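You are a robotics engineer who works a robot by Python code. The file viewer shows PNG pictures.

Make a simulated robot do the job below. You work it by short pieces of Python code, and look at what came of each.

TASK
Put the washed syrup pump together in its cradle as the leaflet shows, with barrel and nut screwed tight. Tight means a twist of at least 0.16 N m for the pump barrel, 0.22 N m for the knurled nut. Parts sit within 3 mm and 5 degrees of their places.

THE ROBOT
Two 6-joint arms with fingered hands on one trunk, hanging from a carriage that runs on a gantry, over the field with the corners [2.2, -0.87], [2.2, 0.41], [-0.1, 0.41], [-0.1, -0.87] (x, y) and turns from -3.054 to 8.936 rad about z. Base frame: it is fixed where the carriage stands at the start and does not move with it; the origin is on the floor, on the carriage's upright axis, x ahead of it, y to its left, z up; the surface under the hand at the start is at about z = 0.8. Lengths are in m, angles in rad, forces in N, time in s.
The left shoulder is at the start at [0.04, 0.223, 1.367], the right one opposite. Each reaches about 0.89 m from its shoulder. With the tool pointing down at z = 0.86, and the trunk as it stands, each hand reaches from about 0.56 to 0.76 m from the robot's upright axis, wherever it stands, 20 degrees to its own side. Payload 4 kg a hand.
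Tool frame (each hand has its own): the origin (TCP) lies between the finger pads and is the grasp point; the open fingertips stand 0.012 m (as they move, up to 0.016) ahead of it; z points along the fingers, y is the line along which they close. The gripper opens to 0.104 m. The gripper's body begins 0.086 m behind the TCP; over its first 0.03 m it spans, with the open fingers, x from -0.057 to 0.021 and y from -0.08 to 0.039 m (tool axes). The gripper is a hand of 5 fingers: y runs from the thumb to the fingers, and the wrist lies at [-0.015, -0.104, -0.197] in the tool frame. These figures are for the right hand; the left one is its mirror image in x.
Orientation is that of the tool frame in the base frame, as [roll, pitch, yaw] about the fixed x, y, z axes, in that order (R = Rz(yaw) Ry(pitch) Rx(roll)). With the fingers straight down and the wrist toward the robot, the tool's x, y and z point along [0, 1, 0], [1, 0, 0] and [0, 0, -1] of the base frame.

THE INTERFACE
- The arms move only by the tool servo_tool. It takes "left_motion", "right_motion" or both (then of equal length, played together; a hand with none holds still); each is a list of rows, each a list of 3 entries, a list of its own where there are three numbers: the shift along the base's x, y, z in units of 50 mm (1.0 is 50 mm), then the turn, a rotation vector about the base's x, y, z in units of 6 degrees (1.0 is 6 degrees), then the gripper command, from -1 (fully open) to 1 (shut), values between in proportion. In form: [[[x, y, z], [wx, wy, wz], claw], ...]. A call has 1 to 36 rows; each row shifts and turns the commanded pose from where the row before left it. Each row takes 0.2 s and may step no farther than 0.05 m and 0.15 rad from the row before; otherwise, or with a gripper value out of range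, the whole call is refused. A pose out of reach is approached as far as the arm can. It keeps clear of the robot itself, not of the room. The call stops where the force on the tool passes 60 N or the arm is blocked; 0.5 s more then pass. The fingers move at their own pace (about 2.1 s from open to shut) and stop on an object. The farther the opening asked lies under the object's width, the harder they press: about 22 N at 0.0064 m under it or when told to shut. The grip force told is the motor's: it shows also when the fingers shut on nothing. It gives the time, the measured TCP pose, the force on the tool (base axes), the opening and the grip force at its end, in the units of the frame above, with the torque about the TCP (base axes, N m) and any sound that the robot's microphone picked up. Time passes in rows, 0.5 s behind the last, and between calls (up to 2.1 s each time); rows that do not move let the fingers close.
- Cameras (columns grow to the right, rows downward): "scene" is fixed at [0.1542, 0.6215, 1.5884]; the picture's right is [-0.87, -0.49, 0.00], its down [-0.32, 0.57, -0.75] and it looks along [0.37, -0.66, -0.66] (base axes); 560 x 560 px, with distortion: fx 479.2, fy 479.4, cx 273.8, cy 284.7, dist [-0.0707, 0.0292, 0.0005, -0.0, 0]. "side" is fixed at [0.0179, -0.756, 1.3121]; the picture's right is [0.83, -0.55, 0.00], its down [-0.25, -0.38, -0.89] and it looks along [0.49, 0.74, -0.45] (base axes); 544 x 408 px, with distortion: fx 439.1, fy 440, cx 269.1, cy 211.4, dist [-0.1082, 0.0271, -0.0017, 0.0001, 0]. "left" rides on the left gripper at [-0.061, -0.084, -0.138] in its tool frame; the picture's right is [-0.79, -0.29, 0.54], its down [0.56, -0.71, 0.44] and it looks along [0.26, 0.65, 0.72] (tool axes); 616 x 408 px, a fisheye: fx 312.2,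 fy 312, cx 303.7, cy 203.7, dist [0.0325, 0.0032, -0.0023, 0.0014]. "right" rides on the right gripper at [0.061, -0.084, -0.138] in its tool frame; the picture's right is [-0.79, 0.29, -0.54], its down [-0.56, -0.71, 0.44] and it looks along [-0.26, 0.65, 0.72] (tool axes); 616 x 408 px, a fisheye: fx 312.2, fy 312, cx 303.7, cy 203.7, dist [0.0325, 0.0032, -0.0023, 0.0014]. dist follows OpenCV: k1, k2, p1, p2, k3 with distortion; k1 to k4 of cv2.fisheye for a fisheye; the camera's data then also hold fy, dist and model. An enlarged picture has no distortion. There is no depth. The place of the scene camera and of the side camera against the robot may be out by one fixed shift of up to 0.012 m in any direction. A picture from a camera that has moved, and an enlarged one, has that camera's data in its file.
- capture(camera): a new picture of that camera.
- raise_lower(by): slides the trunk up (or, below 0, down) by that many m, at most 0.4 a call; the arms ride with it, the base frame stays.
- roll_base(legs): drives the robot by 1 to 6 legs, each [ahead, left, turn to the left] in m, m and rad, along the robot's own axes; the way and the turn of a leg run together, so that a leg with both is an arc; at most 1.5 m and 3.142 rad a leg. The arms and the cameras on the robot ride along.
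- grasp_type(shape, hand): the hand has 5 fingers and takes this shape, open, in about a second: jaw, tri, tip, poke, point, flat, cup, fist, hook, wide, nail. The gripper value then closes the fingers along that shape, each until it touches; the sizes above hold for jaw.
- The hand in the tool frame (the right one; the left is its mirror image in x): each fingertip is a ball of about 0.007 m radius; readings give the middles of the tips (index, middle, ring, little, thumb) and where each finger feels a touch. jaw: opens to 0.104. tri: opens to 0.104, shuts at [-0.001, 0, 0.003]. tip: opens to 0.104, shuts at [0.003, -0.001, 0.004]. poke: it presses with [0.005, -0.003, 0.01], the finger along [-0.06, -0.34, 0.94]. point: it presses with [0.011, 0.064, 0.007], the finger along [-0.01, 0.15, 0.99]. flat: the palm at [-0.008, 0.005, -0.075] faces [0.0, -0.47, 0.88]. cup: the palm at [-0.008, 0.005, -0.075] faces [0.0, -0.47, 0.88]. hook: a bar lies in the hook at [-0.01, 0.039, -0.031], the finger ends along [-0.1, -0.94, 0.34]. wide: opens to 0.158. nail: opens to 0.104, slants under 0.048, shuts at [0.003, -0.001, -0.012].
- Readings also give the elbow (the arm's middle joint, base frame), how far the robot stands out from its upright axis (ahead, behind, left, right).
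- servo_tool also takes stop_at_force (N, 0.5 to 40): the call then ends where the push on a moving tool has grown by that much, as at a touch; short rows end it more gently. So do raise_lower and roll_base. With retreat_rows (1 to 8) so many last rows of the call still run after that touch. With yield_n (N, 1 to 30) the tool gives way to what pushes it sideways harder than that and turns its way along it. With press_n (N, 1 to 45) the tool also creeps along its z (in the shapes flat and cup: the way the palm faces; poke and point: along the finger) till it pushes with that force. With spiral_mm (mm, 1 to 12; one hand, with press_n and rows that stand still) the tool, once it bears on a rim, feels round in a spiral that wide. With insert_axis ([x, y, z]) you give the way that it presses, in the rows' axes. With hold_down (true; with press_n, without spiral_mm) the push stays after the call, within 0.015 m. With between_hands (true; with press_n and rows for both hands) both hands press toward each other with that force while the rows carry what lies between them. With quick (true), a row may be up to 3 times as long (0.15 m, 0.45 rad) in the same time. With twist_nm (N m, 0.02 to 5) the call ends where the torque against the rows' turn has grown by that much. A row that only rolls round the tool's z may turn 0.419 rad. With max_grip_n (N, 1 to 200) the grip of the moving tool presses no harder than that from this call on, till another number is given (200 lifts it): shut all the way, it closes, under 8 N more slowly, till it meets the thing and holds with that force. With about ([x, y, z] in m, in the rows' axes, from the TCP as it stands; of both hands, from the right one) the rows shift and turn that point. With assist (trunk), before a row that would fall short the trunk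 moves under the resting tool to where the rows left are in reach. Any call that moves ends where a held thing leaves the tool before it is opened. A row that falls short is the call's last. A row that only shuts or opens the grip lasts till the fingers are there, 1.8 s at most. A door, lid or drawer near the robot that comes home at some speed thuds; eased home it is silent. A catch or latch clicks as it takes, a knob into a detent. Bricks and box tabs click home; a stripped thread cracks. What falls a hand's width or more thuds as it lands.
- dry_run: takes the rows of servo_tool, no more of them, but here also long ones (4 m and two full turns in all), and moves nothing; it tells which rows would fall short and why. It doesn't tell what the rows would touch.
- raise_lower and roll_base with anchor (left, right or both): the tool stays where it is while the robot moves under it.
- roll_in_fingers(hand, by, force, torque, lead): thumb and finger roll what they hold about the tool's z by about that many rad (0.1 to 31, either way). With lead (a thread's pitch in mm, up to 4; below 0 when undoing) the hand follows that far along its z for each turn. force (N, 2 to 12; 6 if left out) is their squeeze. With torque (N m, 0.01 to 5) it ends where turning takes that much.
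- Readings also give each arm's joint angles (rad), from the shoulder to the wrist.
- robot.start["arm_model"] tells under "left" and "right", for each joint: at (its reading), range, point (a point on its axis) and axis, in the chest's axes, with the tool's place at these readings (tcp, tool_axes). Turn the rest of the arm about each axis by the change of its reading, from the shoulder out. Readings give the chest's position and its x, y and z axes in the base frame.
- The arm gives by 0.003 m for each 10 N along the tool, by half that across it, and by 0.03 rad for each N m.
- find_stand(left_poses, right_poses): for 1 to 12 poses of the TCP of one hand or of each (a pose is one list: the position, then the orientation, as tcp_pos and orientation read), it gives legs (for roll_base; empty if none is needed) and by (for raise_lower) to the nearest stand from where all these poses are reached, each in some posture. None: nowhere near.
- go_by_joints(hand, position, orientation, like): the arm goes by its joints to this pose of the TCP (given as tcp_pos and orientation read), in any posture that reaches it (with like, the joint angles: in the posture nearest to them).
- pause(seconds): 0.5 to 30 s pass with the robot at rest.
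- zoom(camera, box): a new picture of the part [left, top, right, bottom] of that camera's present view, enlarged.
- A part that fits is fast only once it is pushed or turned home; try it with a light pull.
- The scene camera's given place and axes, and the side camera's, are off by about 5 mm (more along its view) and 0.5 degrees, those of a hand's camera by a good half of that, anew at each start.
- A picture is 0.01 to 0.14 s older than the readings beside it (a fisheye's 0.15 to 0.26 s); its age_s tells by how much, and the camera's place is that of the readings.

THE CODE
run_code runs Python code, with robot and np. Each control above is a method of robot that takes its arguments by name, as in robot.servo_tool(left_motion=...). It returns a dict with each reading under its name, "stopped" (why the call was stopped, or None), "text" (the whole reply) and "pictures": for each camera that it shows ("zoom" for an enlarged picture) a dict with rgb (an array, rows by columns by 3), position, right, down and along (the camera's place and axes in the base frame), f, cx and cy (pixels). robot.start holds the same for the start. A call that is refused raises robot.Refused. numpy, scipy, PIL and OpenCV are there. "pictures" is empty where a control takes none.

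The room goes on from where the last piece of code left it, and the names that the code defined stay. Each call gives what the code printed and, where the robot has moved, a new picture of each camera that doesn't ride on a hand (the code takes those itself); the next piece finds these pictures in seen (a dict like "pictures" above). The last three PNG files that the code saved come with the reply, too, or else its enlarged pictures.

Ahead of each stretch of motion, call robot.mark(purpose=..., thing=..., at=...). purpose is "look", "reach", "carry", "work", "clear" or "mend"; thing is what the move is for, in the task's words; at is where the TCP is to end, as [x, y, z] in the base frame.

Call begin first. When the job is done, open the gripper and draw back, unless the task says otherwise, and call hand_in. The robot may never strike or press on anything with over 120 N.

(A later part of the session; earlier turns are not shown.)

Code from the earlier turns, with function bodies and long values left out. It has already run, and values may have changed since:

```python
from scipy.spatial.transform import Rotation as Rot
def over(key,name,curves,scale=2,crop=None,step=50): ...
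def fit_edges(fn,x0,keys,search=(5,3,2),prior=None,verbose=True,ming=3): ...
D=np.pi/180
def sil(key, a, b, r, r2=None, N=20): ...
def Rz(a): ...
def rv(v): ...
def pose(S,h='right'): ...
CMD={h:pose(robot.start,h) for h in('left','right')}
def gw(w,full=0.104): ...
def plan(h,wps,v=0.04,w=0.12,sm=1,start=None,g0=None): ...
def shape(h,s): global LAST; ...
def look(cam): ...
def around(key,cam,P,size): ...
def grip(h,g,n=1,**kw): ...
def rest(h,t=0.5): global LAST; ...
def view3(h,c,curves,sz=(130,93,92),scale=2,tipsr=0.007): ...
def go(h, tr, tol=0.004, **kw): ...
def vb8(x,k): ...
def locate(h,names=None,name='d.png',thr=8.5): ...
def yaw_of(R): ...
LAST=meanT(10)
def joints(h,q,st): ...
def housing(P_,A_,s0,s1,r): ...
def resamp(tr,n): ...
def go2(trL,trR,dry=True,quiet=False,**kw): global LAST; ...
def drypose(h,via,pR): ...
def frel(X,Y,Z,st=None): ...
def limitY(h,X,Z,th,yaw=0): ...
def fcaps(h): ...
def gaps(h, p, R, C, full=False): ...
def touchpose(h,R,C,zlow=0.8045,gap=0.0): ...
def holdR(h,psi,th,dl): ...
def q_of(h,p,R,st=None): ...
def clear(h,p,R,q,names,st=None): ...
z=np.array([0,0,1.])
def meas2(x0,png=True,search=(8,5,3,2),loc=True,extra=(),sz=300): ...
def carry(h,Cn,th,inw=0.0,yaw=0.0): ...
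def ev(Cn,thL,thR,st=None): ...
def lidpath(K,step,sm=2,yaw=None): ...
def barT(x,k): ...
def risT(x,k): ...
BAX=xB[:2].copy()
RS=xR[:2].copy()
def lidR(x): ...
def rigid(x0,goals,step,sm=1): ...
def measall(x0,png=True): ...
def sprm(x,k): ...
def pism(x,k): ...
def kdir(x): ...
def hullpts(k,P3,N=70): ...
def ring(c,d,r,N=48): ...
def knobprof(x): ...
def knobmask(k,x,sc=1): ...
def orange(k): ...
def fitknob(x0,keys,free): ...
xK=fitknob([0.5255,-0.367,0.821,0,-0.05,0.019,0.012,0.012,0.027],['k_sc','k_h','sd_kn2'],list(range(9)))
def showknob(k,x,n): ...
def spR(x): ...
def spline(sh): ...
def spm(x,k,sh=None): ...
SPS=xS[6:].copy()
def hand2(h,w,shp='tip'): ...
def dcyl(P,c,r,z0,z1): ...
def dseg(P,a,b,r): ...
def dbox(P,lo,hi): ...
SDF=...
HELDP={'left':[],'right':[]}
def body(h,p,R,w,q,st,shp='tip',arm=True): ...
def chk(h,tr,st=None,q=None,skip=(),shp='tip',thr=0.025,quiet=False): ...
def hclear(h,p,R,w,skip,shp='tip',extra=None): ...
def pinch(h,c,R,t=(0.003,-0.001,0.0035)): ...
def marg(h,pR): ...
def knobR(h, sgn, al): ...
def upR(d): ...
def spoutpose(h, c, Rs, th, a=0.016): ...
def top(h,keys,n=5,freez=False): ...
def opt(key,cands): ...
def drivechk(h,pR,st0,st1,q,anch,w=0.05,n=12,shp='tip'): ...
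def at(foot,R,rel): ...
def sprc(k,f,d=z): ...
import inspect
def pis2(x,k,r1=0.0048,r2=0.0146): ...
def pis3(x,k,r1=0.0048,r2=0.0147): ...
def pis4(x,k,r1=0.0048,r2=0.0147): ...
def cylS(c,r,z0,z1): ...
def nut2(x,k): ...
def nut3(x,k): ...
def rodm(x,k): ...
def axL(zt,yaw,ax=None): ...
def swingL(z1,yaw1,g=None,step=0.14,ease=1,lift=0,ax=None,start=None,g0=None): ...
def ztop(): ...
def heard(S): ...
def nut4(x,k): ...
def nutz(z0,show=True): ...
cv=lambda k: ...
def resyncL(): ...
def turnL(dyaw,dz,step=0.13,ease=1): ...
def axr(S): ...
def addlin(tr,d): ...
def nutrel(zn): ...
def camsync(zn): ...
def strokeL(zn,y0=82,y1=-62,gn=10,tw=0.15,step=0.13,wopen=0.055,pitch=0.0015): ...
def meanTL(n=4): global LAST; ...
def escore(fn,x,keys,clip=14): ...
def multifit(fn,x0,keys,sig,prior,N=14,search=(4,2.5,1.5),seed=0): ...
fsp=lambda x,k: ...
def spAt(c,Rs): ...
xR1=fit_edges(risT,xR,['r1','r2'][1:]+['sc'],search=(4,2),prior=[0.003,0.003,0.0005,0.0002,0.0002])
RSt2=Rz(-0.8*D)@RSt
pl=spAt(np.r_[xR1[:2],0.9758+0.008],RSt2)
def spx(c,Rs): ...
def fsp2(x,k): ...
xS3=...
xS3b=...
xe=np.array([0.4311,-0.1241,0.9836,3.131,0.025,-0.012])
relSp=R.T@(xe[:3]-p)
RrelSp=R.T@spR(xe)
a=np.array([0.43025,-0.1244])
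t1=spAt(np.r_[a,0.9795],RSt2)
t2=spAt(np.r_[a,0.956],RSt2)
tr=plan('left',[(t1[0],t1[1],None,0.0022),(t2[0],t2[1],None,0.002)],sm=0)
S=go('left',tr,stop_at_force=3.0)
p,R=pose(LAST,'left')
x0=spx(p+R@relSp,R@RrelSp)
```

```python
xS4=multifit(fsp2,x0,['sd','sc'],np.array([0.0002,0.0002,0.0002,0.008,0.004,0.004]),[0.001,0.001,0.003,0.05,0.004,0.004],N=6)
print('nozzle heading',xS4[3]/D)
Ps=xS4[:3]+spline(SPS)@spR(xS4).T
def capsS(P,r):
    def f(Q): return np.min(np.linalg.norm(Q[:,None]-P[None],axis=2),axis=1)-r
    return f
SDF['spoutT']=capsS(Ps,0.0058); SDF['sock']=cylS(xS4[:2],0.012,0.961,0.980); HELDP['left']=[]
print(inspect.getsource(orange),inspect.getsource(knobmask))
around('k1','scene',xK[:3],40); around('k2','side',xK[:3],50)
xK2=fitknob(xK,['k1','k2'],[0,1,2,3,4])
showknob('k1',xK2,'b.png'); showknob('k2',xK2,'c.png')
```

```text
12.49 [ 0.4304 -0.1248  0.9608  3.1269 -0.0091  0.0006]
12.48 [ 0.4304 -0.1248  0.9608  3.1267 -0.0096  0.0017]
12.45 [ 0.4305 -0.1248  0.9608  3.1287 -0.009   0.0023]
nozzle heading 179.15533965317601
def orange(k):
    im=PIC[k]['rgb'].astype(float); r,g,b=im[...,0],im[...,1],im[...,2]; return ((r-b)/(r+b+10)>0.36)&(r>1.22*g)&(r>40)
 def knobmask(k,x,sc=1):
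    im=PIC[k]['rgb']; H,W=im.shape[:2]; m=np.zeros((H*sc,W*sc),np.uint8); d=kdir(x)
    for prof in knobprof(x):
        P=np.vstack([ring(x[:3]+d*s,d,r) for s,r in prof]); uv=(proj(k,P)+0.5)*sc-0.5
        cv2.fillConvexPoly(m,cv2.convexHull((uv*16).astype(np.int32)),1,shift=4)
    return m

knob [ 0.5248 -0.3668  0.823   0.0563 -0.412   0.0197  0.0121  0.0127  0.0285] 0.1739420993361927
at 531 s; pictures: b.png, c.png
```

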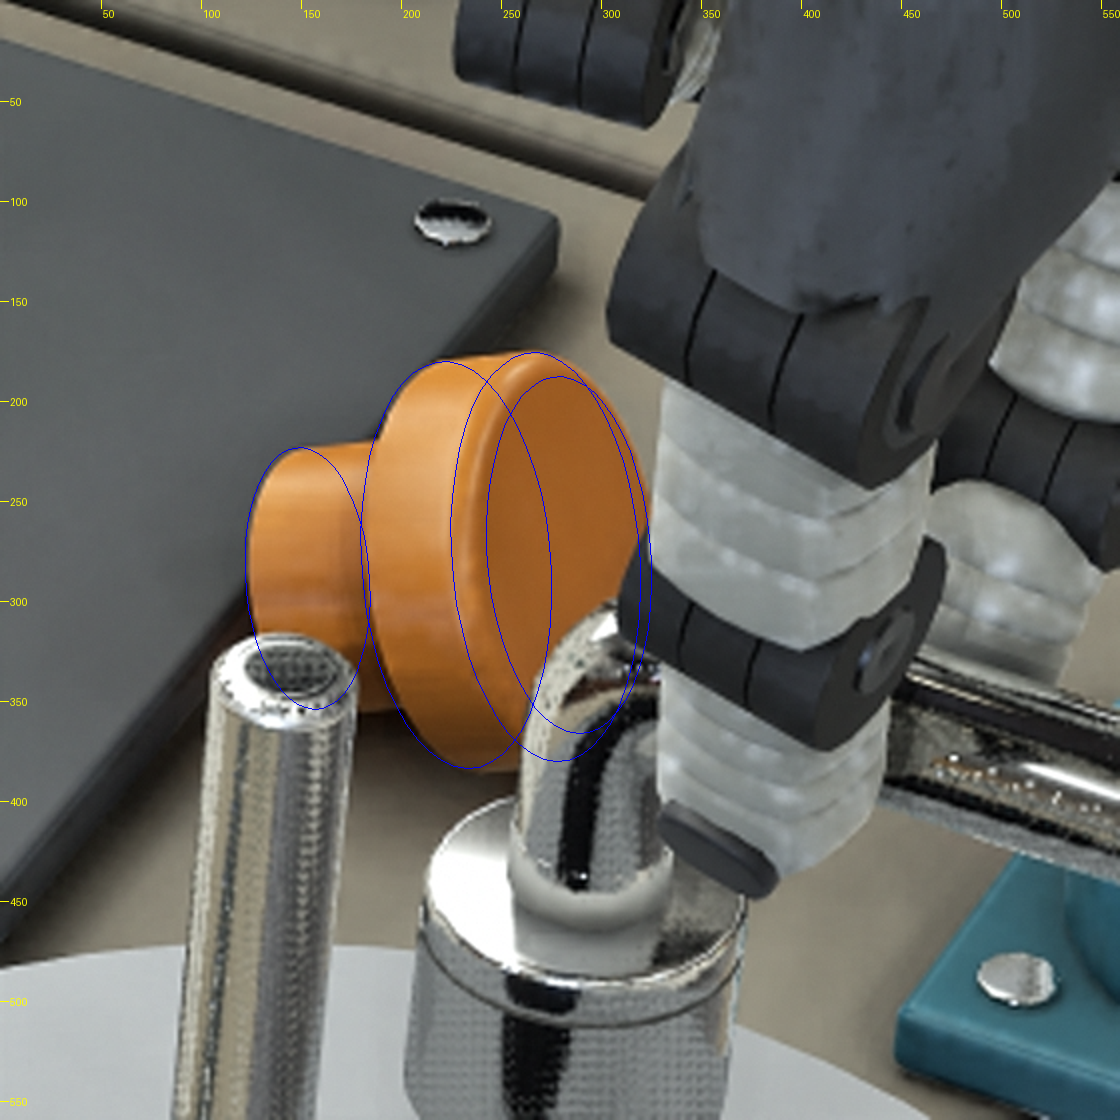

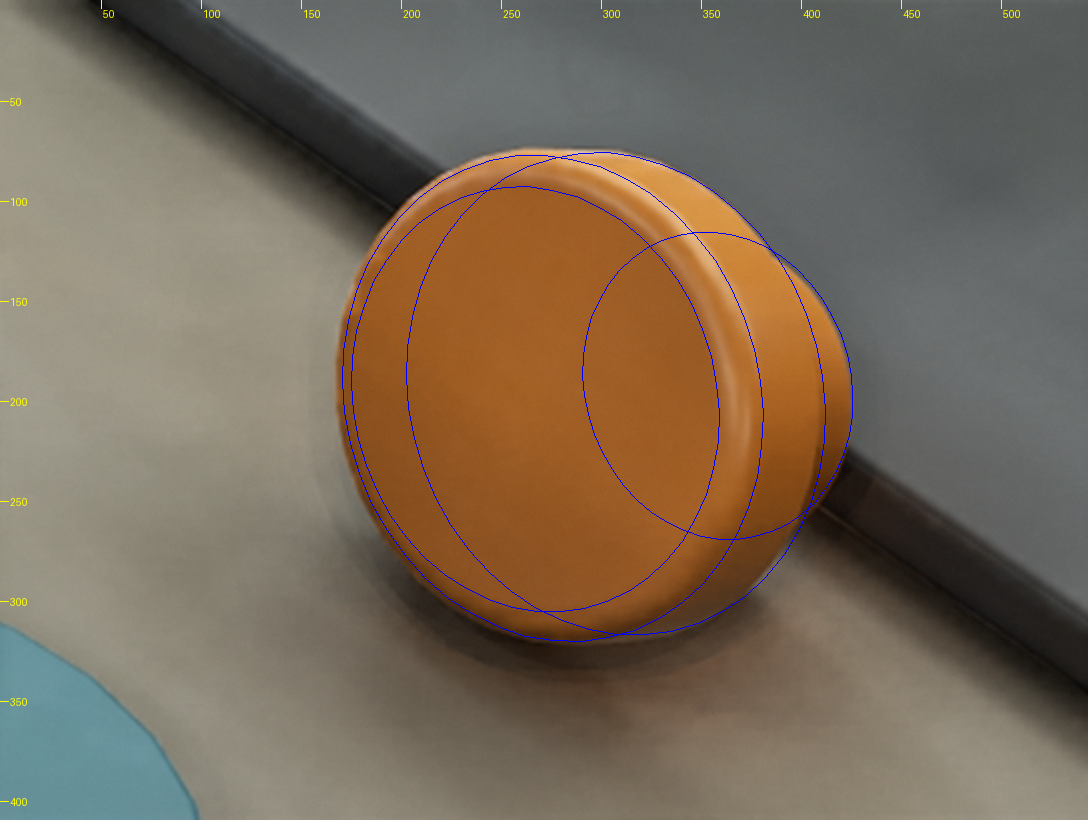

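```python
uP=np.array([-0.157,0.987,0.02]); uP/=np.linalg.norm(uP); ax_=np.cross([0,1,0],uP); Ru=rv(ax_/np.linalg.norm(ax_)*np.arccos(uP[1]))
mP=np.array([-0.0036,-0.001,0.0033]); SK=0.006
def knobpose(x,al,s=SK):
    y=-np.array([-np.sin(x[3]),np.cos(x[3]),0]); hz=np.array([np.cos(x[3]),np.sin(x[3]),0]); zt=hz*np.sin(al*D)-z*np.cos(al*D)
    R=np.c_[np.cross(y,zt),y,zt]@Ru.T; return x[:3]+kdir(x)*s-R@mP,R
xK=xK2; dK=kdir(xK)
p,R=CMD['left']
for al in (-10,0,10,20,30,40):
    pk=knobpose(xK,al); 
    tr=plan('left',[(p+z*0.025,R,None,0.015),(p+np.array([0.02,-0.06,0.035]),R,gw(0.05)),(pk[0]+np.array([-0.01,0.02,0.10]),pk[1],gw(0.09)),(pk[0]+z*0.045,pk[1],gw(0.1)),(pk[0],pk[1],gw(0.055))],g0=gw(0.028),sm=2)
    print(al,'yaw',round(yaw_of(pk[1])),end=' '); q=chk('left',tr,shp='tip',thr=0.015)
    for name,Rp in (('same',pk[1]),('free+110',Rz(110*D)@pk[1]),('lean',upR(dK)@pk[1]),('lean+30',Rz(30*D)@upR(dK)@pk[1])):
        c=np.r_[BAX,1.0387+0.0225+0.008]; hi=(c-Rp@mP,Rp)
        tr=plan('left',[(pk[0]+z*0.05,pk[1],None),(hi[0]+np.array([0.06,-0.13,0.0]),Rp,None),(hi[0],Rp,None),(hi[0]-z*0.025,Rp,None)],start=pk,g0=gw(0.036),sm=2)
        print('     ',name,end=' '); chk('left',tr,shp='tip',thr=0.012,q=q,skip=('knob','table'))
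```

```text
-10 yaw -78 left rows 14 margin 0.27 sv 0.005 ikerr 0.0360 dq 0.34 q [ 0.61  0.07  0.    0.67  0.71 -1.07 -1.15] {'knob': (0.0065, 'th2', 14), 'table': (0.012, 'th2', 14), 'spoutT': (0.0061, 'th2', 0)}
      same left rows 15 margin 0.27 sv 0.005 ikerr 0.0360 dq 0.33 q [-0.17  1.12  0.    1.78  1.68 -1.15 -0.82] {'rod': (0.0119, 'th2', 15)}
      free+110 left rows 24 margin 0.25 sv 0.005 ikerr 0.0360 dq 0.31 q [-0.36  0.59  0.    2.17 -0.03 -1.41  1.39] {'rod': (0.0119, 'th2', 24)}
      lean left rows 18 margin 0.00 sv 0.005 ikerr 0.0867 dq 0.13 q [ 0.63  0.58  0.    0.66  1.4  -2.01 -0.62] {}
      lean+30 left rows 18 margin 0.02 sv 0.000 ikerr 0.0360 dq 0.57 q [ 0.59  0.73  0.    0.45  1.71 -1.97 -0.53] {'rod': (0.0115, 'th2', 17)}
0 yaw -78 left rows 14 margin 0.05 sv 0.010 ikerr 0.0153 dq 0.53 q [ 0.88  0.06  0.    0.08  0.87 -0.74 -1.54] {'knob': (0.0065, 'th2', 14), 'table': (0.0117, 'th2', 14), 'spoutT': (0.0061, 'th2', 0)}
      same left rows 15 margin 0.00 sv 0.009 ikerr 0.0142 dq 0.37 q [-0.41  1.33  0.    1.92  1.71 -0.75 -0.85] {'rod': (0.0119, 'th2', 15)}
      free+110 left rows 24 margin 0.00 sv 0.009 ikerr 0.0142 dq 0.37 q [-0.21  0.41  0.    2.11 -0.2  -1.58  1.12] {'rod': (0.0119, 'th2', 24)}
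      lean left rows 18 margin 0.00 sv 0.001 ikerr 0.0438 dq 0.37 q [ 0.75  0.58  0.    0.49  1.19 -2.01 -0.88] {}
      lean+30 left rows 18 margin 0.00 sv 0.009 ikerr 0.0142 dq 0.38 q [ 0.34  0.81  0.    0.88  1.87 -1.78 -0.43] {'rod': (0.0115, 'th2', 17)}
10 yaw -78 left rows 14 margin 0.23 sv 0.039 ikerr 0.0000 dq 0.22 q [ 0.57  0.03  0.    0.63  0.71 -0.77 -1.4 ] {'knob': (0.0065, 'th2', 14), 'table': (0.0113, 'th2', 14), 'spoutT': (0.0061, 'th2', 0)}
      same left rows 15 margin 0.00 sv 0.004 ikerr 0.0126 dq 1.27 q [-0.79  1.85  0.    1.91  2.73 -0.15 -1.67] {'rod': (0.0119, 'th2', 14)}
      free+110 left rows 24 margin 0.09 sv 0.039 ikerr 0.0000 dq 0.20 q [-0.1   0.28  0.    2.02 -0.4  -1.67  0.92] {'rod': (0.0119, 'th2', 24)}
      lean left rows 18 margin 0.00 sv 0.000 ikerr 0.0162 dq 0.30 q [ 0.97  0.58  0.    0.12  0.96 -2.01 -1.16] {}
      lean+30 left rows 18 margin 0.23 sv 0.039 ikerr 0.0000 dq 0.18 q [ 0.17  0.89  0.    1.15  1.91 -1.59 -0.41] {'rod': (0.0115, 'th2', 17)}
20 yaw -79 left rows 14 margin 0.20 sv 0.062 ikerr 0.0000 dq 0.19 q [ 0.43  0.    0.    0.85  0.63 -0.67 -1.42] {'knob': (0.0065, 'th2', 14), 'table': (0.011, 'th2', 14), 'spoutT': (0.0061, 'th2', 0)}
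      same left rows 15 margin 0.20 sv 0.000 ikerr 0.0087 dq 1.80 q [-0.81  1.41  0.    1.77 -0.6   0.2   1.13] {'rod': (0.0119, 'th2', 15)}
      free+110 left rows 24 margin 0.03 sv 0.062 ikerr 0.0000 dq 0.17 q [-0.02  0.18  0.    1.91 -0.6  -1.7   0.76] {'rod': (0.0119, 'th2', 24)}
      lean left rows 18 margin 0.00 sv 0.048 ikerr 0.0070 dq 0.15 q [ 0.44  0.71  0.    1.05  1.48 -2.   -0.75] {}
      lean+30 left rows 18 margin 0.20 sv 0.062 ikerr 0.0000 dq 0.15 q [ 0.02  0.98  0.    1.37  1.91 -1.39 -0.41] {'rod': (0.0115, 'th2', 17)}
30 yaw -80 left rows 14 margin 0.17 sv 0.059 ikerr 0.0000 dq 0.18 q [ 0.33 -0.03  0.    0.94  0.62 -0.52 -1.53] {'knob': (0.0065, 'th2', 14), 'table': (0.0107, 'th2', 14), 'spoutT': (0.0061, 'th2', 0)}
      same left rows 15 margin 0.17 sv 0.000 ikerr 0.0128 dq 0.93 q [-0.83  1.28  0.    1.9  -0.29 -0.    0.59] {'rod': (0.0119, 'th2', 15)}
      free+110 left rows 24 margin 0.00 sv 0.059 ikerr 0.0087 dq 0.20 q [ 0.04  0.1   0.    1.78 -0.79 -1.7   0.66] {'rod': (0.0119, 'th2', 24)}
      lean left rows 18 margin 0.10 sv 0.059 ikerr 0.0000 dq 0.16 q [ 0.28  0.8   0.    1.3   1.57 -1.83 -0.74] {}
      lean+30 left rows 18 margin 0.17 sv 0.059 ikerr 0.0000 dq 0.15 q [-0.13  1.09  0.    1.57  1.88 -1.16 -0.4 ] {'rod': (0.0114, 'th2', 17)}
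40 yaw -81 left rows 14 margin 0.14 sv 0.044 ikerr 0.0000 dq 0.19 q [ 0.27 -0.04  0.    0.98  0.7  -0.36 -1.73] {'knob': (0.0065, 'th2', 14), 'table': (0.0104, 'th2', 14), 'spoutT': (0.0061, 'th2', 0)}
      same left rows 15 margin 0.15 sv 0.000 ikerr 0.0246 dq 0.64 q [-0.81  1.09  0.    1.97 -0.14 -0.09  0.16] {'rod': (0.0119, 'th2', 15)}
      free+110 left rows 24 margin 0.00 sv 0.044 ikerr 0.0244 dq 0.29 q [ 0.09  0.05  0.    1.65 -0.95 -1.69  0.6 ] {'rod': (0.0119, 'th2', 24)}
      lean left rows 18 margin 0.15 sv 0.044 ikerr 0.0000 dq 0.17 q [ 0.13  0.9   0.    1.51  1.62 -1.61 -0.76] {}
      lean+30 left rows 18 margin 0.14 sv 0.044 ikerr 0.0000 dq 0.18 q [-0.29  1.22  0.    1.74  1.82 -0.9  -0.37] {'rod': (0.0114, 'th2', 17)}
at 531 s; pictures: none, as the robot has not moved
```

```python
AL=18; pk=knobpose(xK,AL)
p,R=CMD['left']
robot.mark(purpose='clear',thing='spout',at=[float(v) for v in p+z*0.025])
S=grip('left',gw(0.026)); print(heard(S))
p,R=pose(S,'left'); CMD['left']=(p,CMD['left'][1]); R=CMD['left'][1]
tr=plan('left',[(p+z*0.024,R,gw(0.032),0.012),(p+np.array([0.02,-0.06,0.03]),R,gw(0.055)),(pk[0]+np.array([-0.015,0.02,0.10]),pk[1],gw(0.09)),(pk[0]+z*0.04,pk[1],gw(0.1),0.03)],sm=2)
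chk('left',tr,shp='tri')
robot.mark(purpose='reach',thing='knob',at=[float(v) for v in pk[0]])
S=go('left',tr)
if S and not S['stopped']:
    shape('left','tip')
    look('left'); locate('left',name='e.png')
    look('scene');look('side')
    around('k0','left',xK[:3],110); around('k1','scene',xK[:3],60); around('k2','side',xK[:3],60)
    showknob('k0',xK,'a.png'); showknob('k1',xK,'b.png'); showknob('k2',xK,'c.png')
```

```text
t=532.8 left p [ 0.4123 -0.1263  1.0074] err mm [-0.3  0.4 -0.1] deg [-0.12  0.46  0.05] F [-0.7, -0.1, 0.0] T [-0.01, -0.02, 0.02] w 0.0235 ff 0.0 stopped None
    ["left joints allow a turn about the tool's z of: [0.873, -3.142]", 'left_mean force: [-0.19, -0.21, 0.67]']
[]
left rows 14 margin 0.20 sv 0.069 ikerr 0.0000 dq 0.16 q [ 0.38  0.    0.    1.06  0.54 -0.83 -1.27] {'riser': (0.0232, 'md2', 0), 'rod': (0.0185, 'th0', 0), 'spoutT': (0.0055, 'th2', 0), 'sock': (0.018, 'md2', 0)}
t=536.0 left p [ 0.5321 -0.3665  0.8667] err mm [-0.7  0.2  1.8] deg [ 0.05  0.63 -0.11] F [0.0, 0.5, 1.2] T [0.03, -0.03, -0.01] w 0.0871 ff 0.1 stopped None
    ["left joints allow a turn about the tool's z of: [0.698, -0.698]"]
tip [[-0.0111, 0.0565, 0.0038], [0.0102, -0.0043, -0.0467], [0.0262, -0.007, -0.0564], [0.0417, -0.0094, -0.0611], [0.0, -0.0582, 0.0007]] 0.094
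locate [ 0.5328 -0.3663  0.8653] -read [ 0.9 -0.  -1.5] -cmd [-0.   0.4  0.5] [('k_mm', 0.3)]
at 539 s; pictures: scene, side, a.png, b.png, c.png
```

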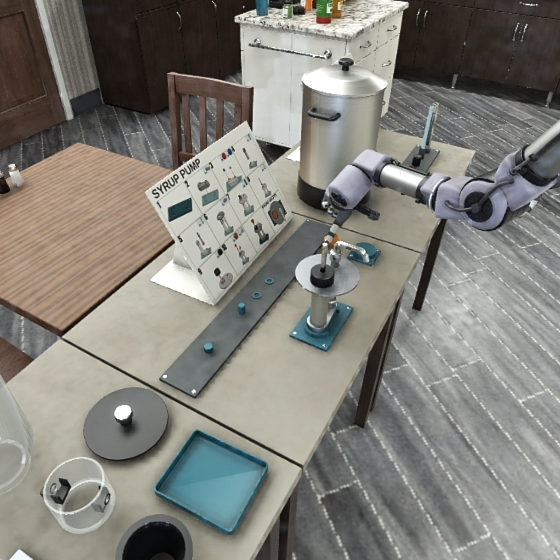

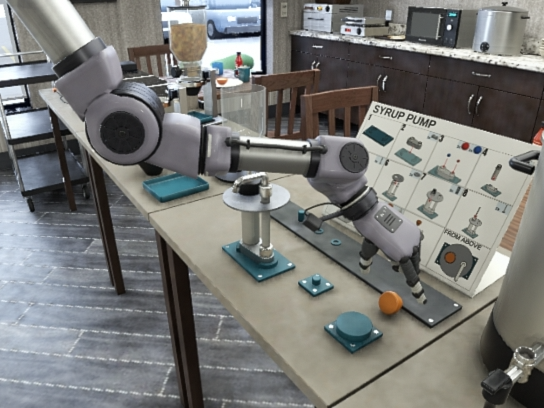

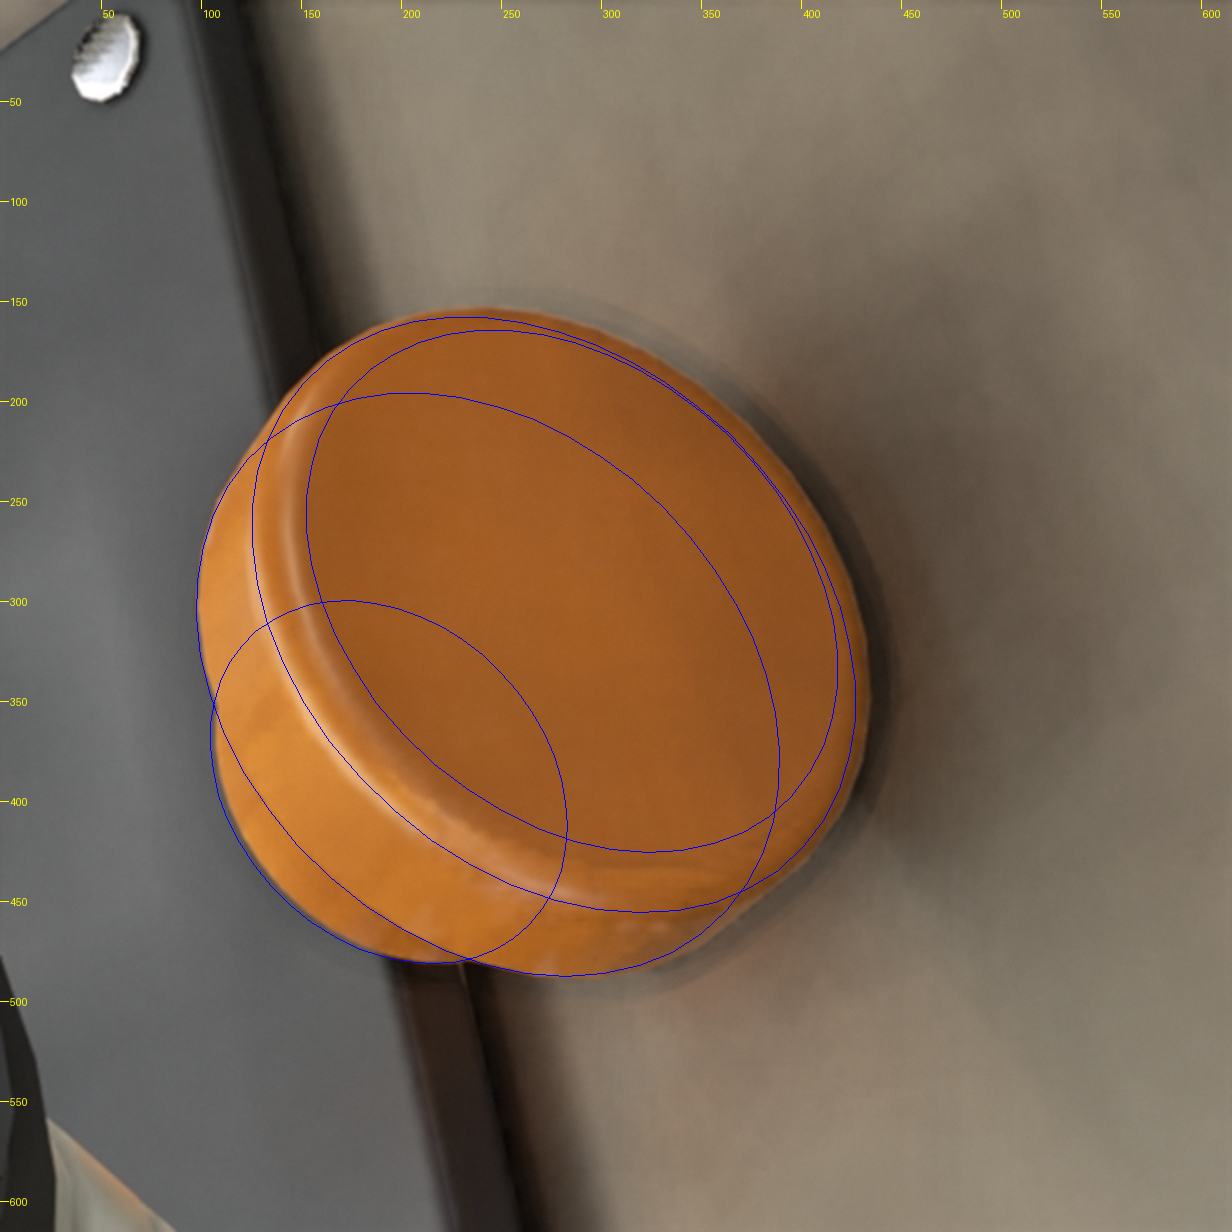

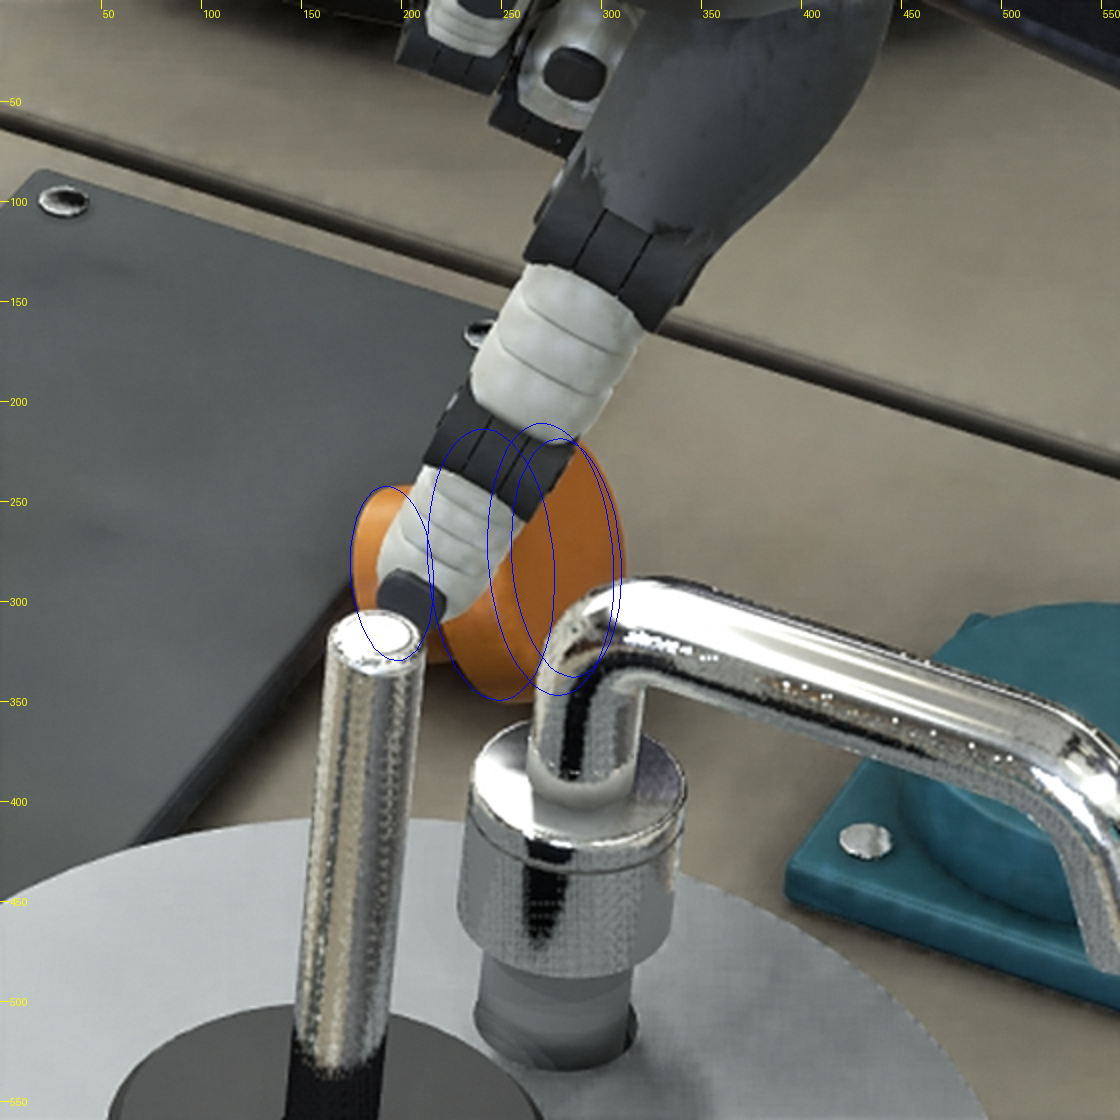

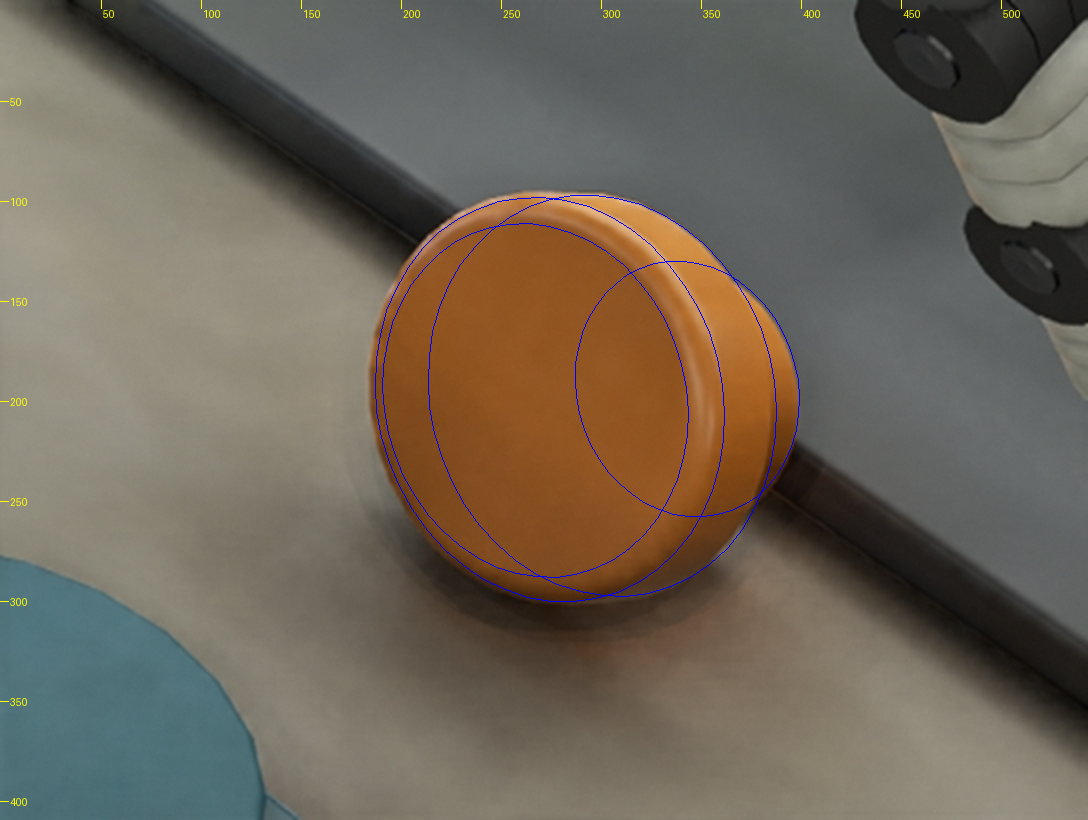

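```python
xK3=fitknob(xK,['k0','k2'],[0,1,2,3,4,5,6,8])
xK3=fitknob(xK3,['k0','k2'],[0,1,2,3,4,5,6,7,8])
showknob('k0',xK3,'d.png')
pk=knobpose(xK3,AL); print(pk[0],knobpose(xK,AL)[0])
```

```text
knob [ 0.5245 -0.3669  0.8229  0.0544 -0.412   0.0197  0.0128  0.0127  0.0288] 0.030901080579853822
knob [ 0.5245 -0.3669  0.8229  0.0544 -0.412   0.0197  0.0128  0.0127  0.0288] 0.030895356743509753
[ 0.5325 -0.3668  0.8248] [ 0.5328 -0.3667  0.8249]
at 539 s; pictures: d.png
```

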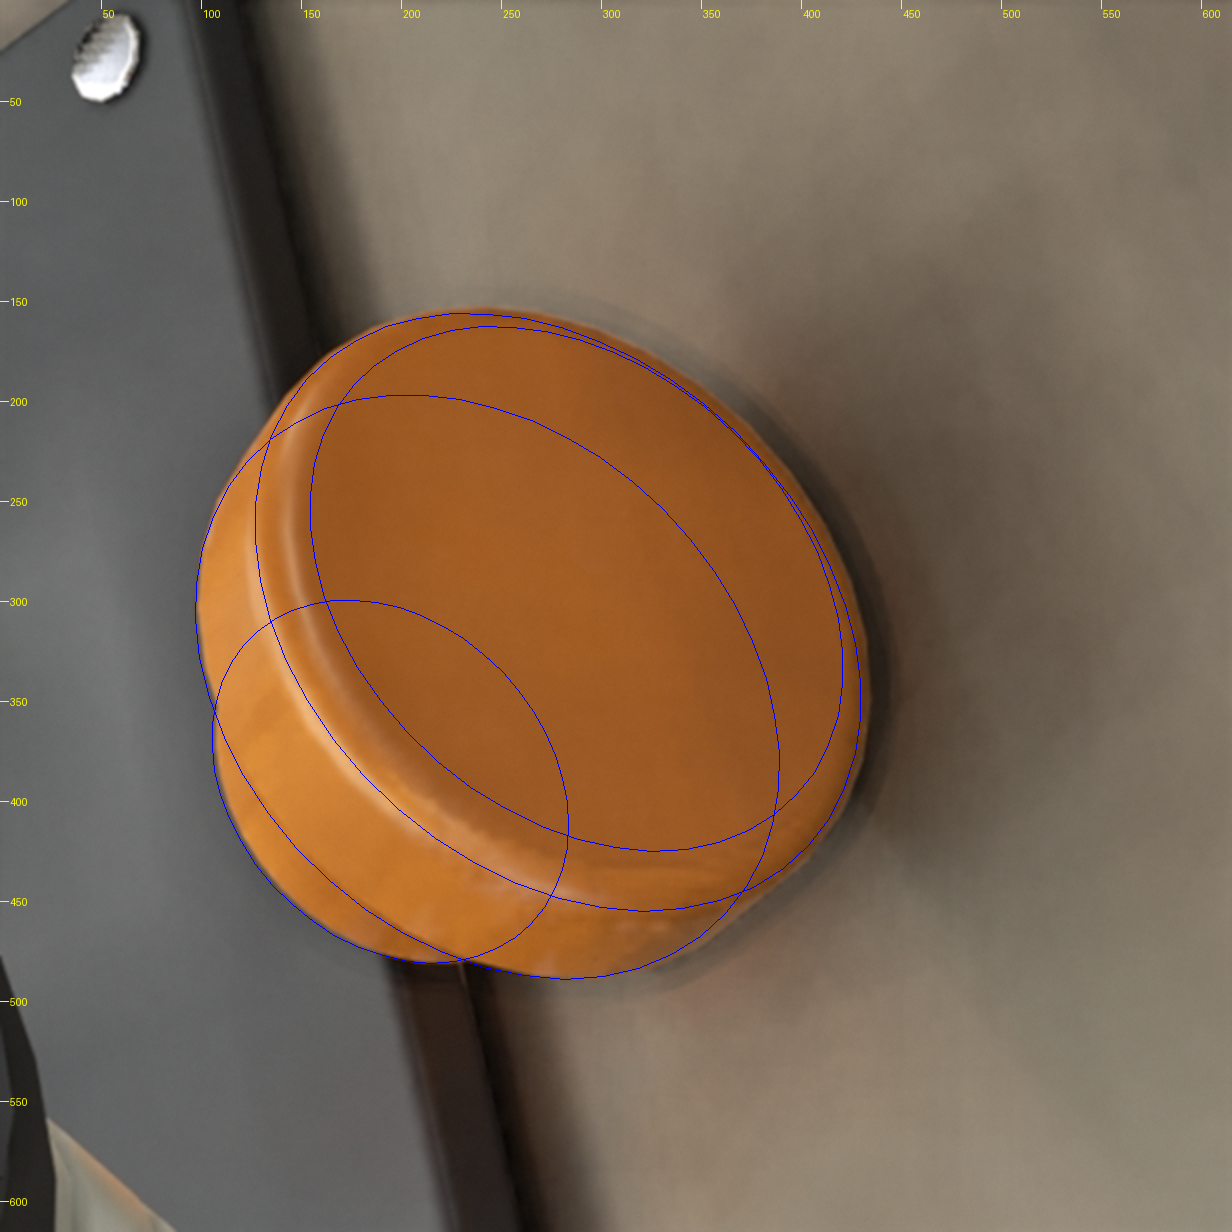

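```python
xK=xK3; dK=kdir(xK); pk=knobpose(xK,AL,0.0058)
tr=plan('left',[(pk[0]+z*0.014,pk[1],gw(0.06),0.008),(pk[0],pk[1],gw(0.052),0.005)],sm=1)
chk('left',tr)
S=go('left',tr)
rest('left'); look('left'); locate('left',name='e.png')
p,R=CMD['left']; print('pinch target in tool',R.T@(xK[:3]+dK*0.0058-p),'want',mP, LAST['left_fingertips'])
def kcv(x): 
    d=kdir(x); return [(np.vstack([ring(x[:3]+d*s,d,r),ring(x[:3]+d*s,d,r)[:1]]),(0,0,255)) for s,r in ((0,x[5]-0.0025),(0.0025,x[5]),(x[6],x[5]),(x[8],x[7]))]
tips=view3('left',xK[:3]+dK*0.006,kcv(xK),sz=(170,60,60))
```

```text
left rows 8 margin 0.20 sv 0.060 ikerr 0.0000 dq 0.04 q [ 0.45  0.01  0.    0.82  0.65 -0.69 -1.41] {'knob': (0.0048, 'th2', 8), 'table': (0.0111, 'th2', 8), 'rack': (0.0199, 'ix2', 8)}
t=543.0 left p [ 0.5312 -0.3679  0.824 ] err mm [-1.1 -1.1 -0.8] deg [ 0.16  0.13 -0.06] F [0.1, 0.3, -0.2] T [0.02, 0.02, 0.0] w 0.0515 ff 0.0 stopped None
    ["left joints allow a turn about the tool's z of: [0.349, -0.524]"]
t=543.5 left p [ 0.5311 -0.368   0.824 ] err mm [-1.2 -1.2 -0.8] deg [ 0.16  0.13 -0.06] F [0.2, -0.2, 0.0] T [-0.01, 0.01, 0.02] w 0.0506 ff 0.0 stopped None
    ['left_mean force: [-0.33, -0.04, 0.03]']
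locate [ 0.532  -0.3678  0.8248] -read [0.9 0.2 0.8] -cmd [-0.4 -1.   0. ] []
pinch target in tool [-0.003  -0.0019  0.0034] want [-0.0036 -0.001   0.0033] [[-0.0082, 0.0322, 0.0031], [0.0096, -0.0041, -0.0473], [0.026, -0.0077, -0.0551], [0.0416, -0.0099, -0.0619], [0.0001, -0.0341, 0.0029]]
at 543 s; pictures: scene, side, a.png, b.png, c.png
```

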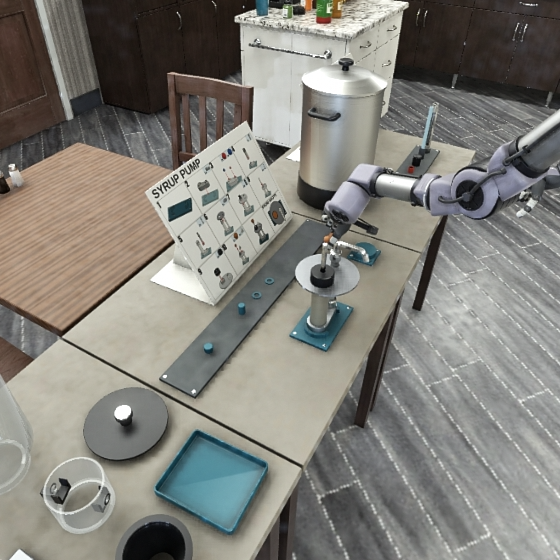

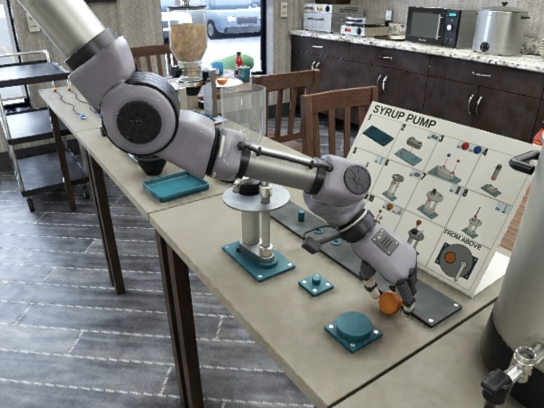

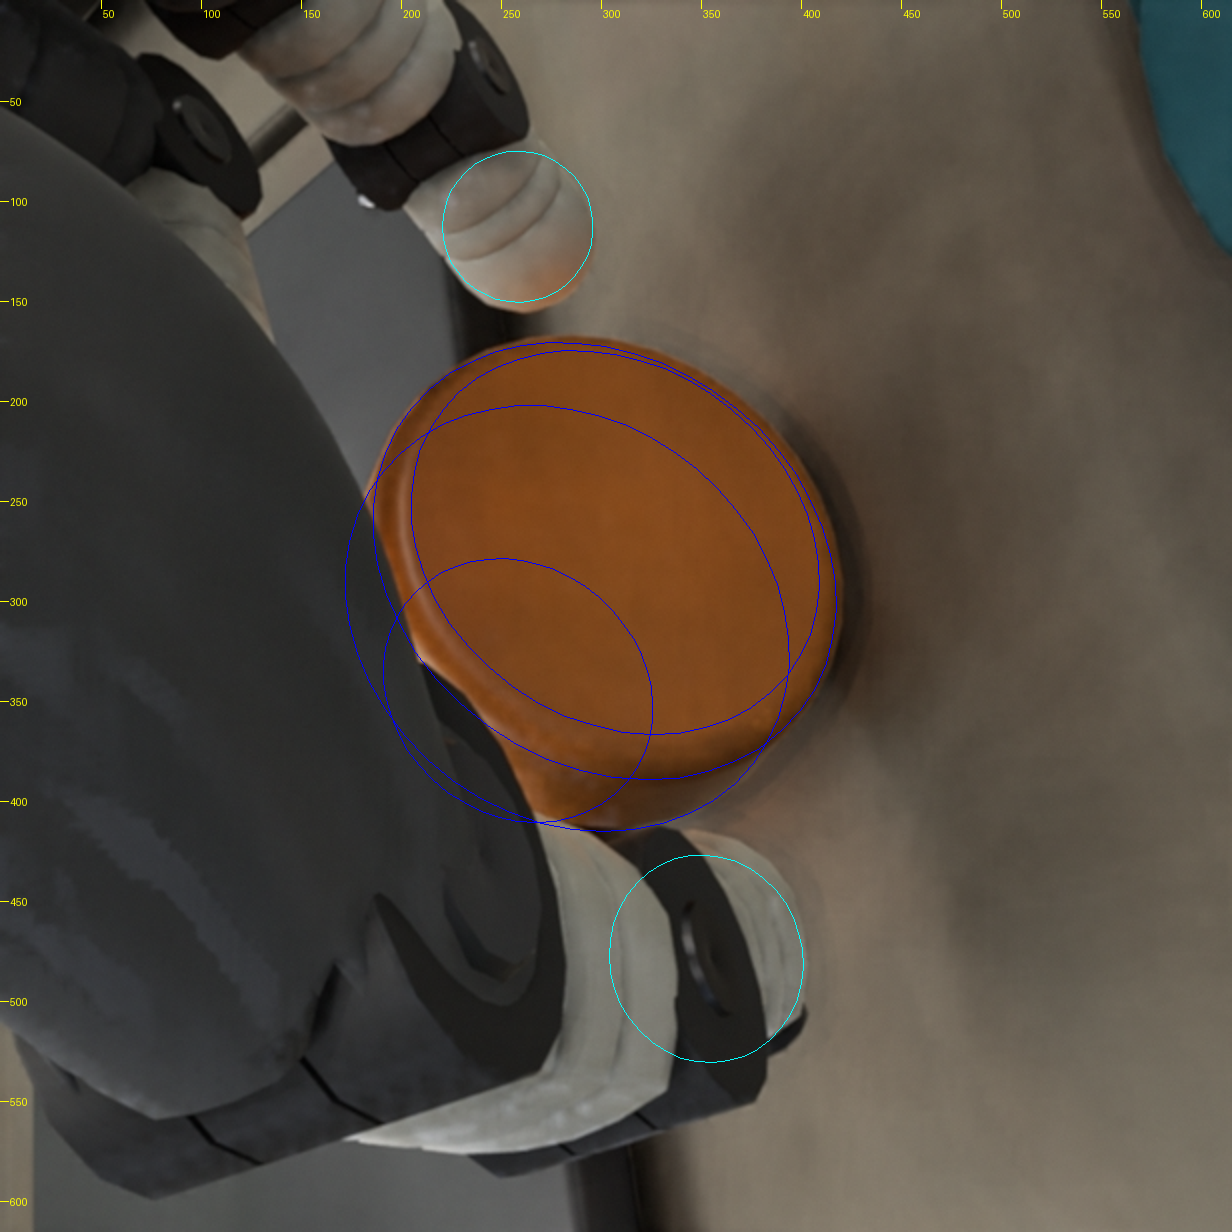

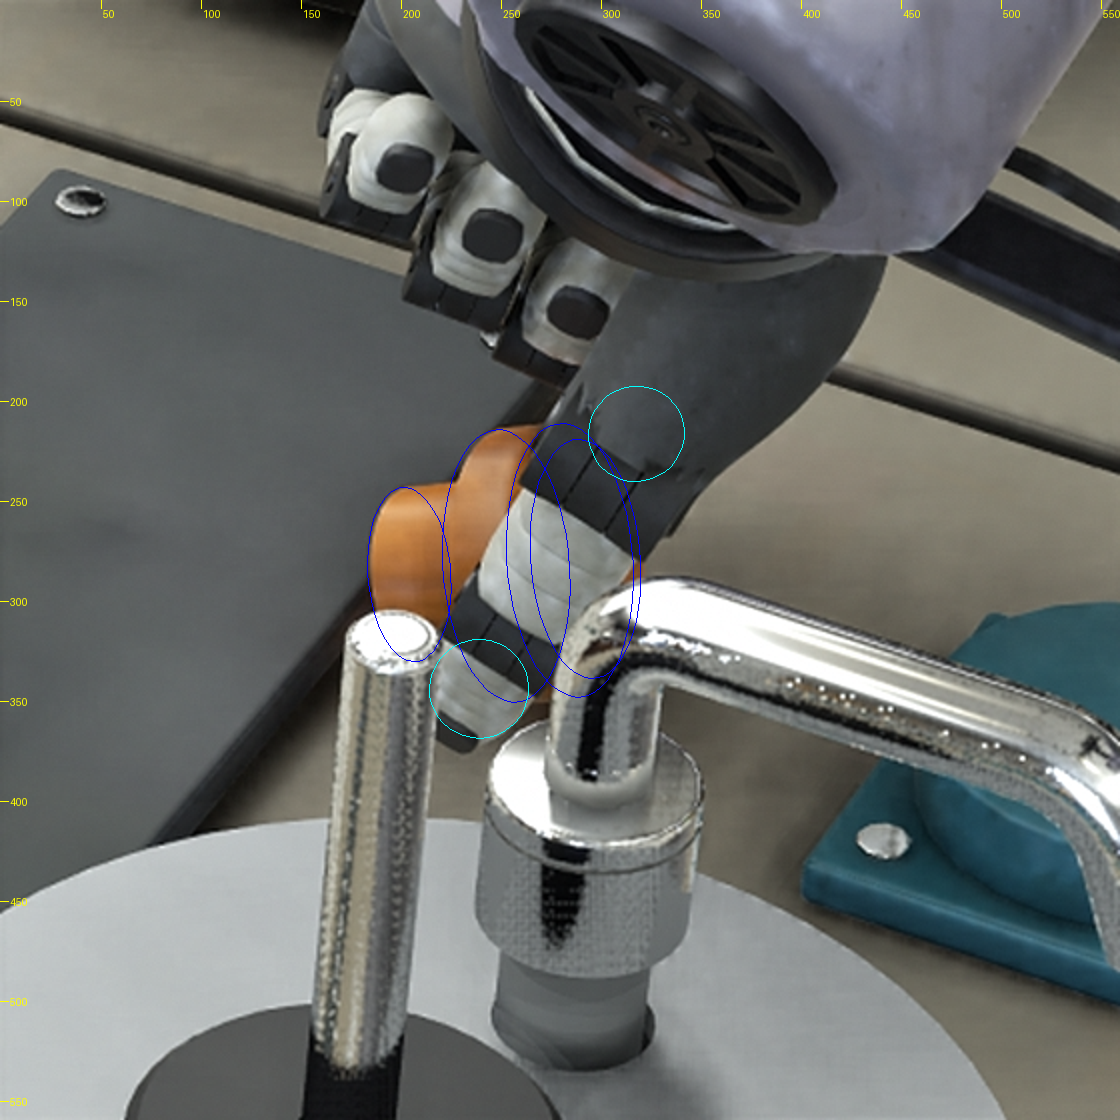

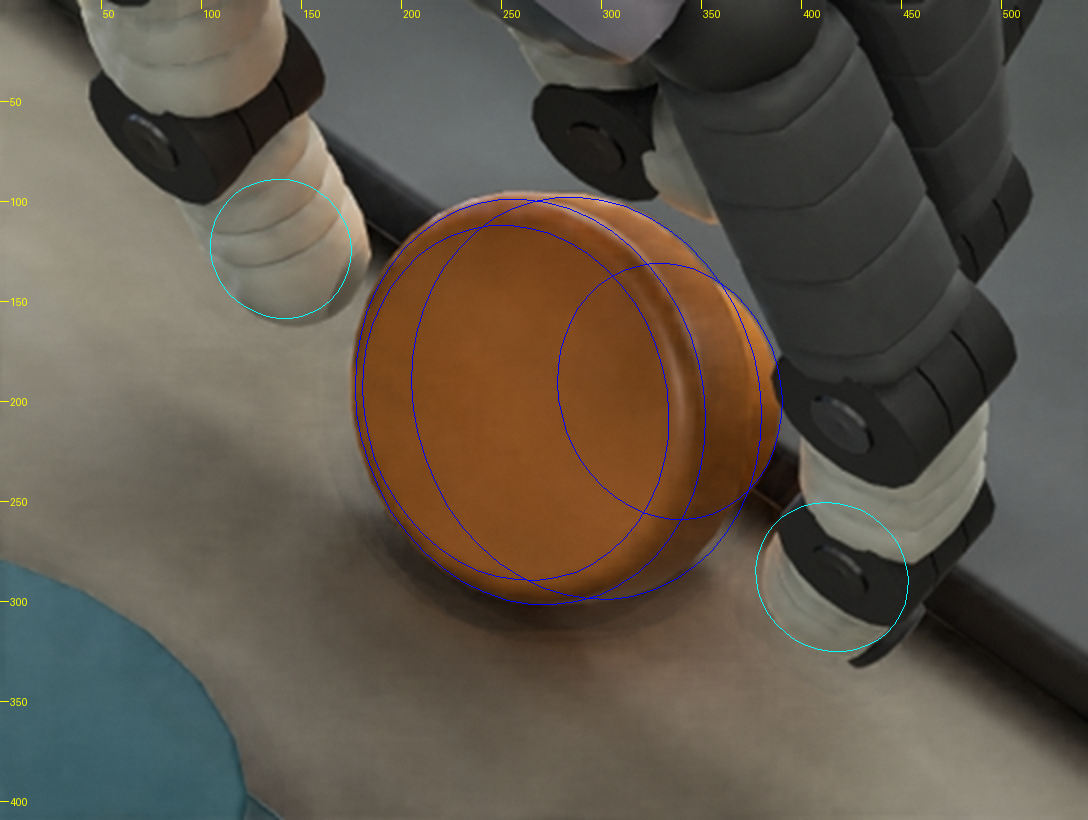

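```python
S=grip('left',1.0,max_grip_n=7.8)
print(S['left_fingertips'],S['left_touch'])
look('left')
tips=view3('left',xK[:3]+dK*0.006,kcv(xK),sz=(170,60,60))
p,R=CMD['left']
for t in (S['left_touch'][0],S['left_touch'][4]):
    if t is not None:
        w=p+R@np.array(t)-xK[:3]; s=w@dK; r=w-s*dK; print('s',round(s,4),'r',r.round(4),np.linalg.norm(r).round(4))
```

```text
t=545.0 left p [ 0.5311 -0.3679  0.8238] err mm [-0.9 -0.1 -1. ] deg [-0.04 -0.01 -0.01] F [0.5, -0.2, -0.3] T [0.0, 0.03, 0.0] w 0.0323 ff 8.0 stopped None
    ["left joints allow a turn about the tool's z of: [0.349, -0.524]", 'left_mean force: [-0.02, -0.43, 0.26]', 'left_touch: [[-0.0076, 0.0174, 0.005], -, -, -, [0.0007, -0.0199, 0.0027]]']
[[-0.0079, 0.0223, 0.0045], [0.0102, -0.0025, -0.0521], [0.0258, -0.0065, -0.0601], [0.0421, -0.0106, -0.0654], [0.0015, -0.0254, 0.0025]] [[-0.0076, 0.0174, 0.005], None, None, None, [0.0007, -0.0199, 0.0027]]
s 0.0055 r [ 0.0003 -0.0198 -0.0018] 0.0199
s 0.0062 r [-0.0006  0.0184  0.0008] 0.0184
at 545 s; pictures: scene, side, a.png, b.png, c.png
```

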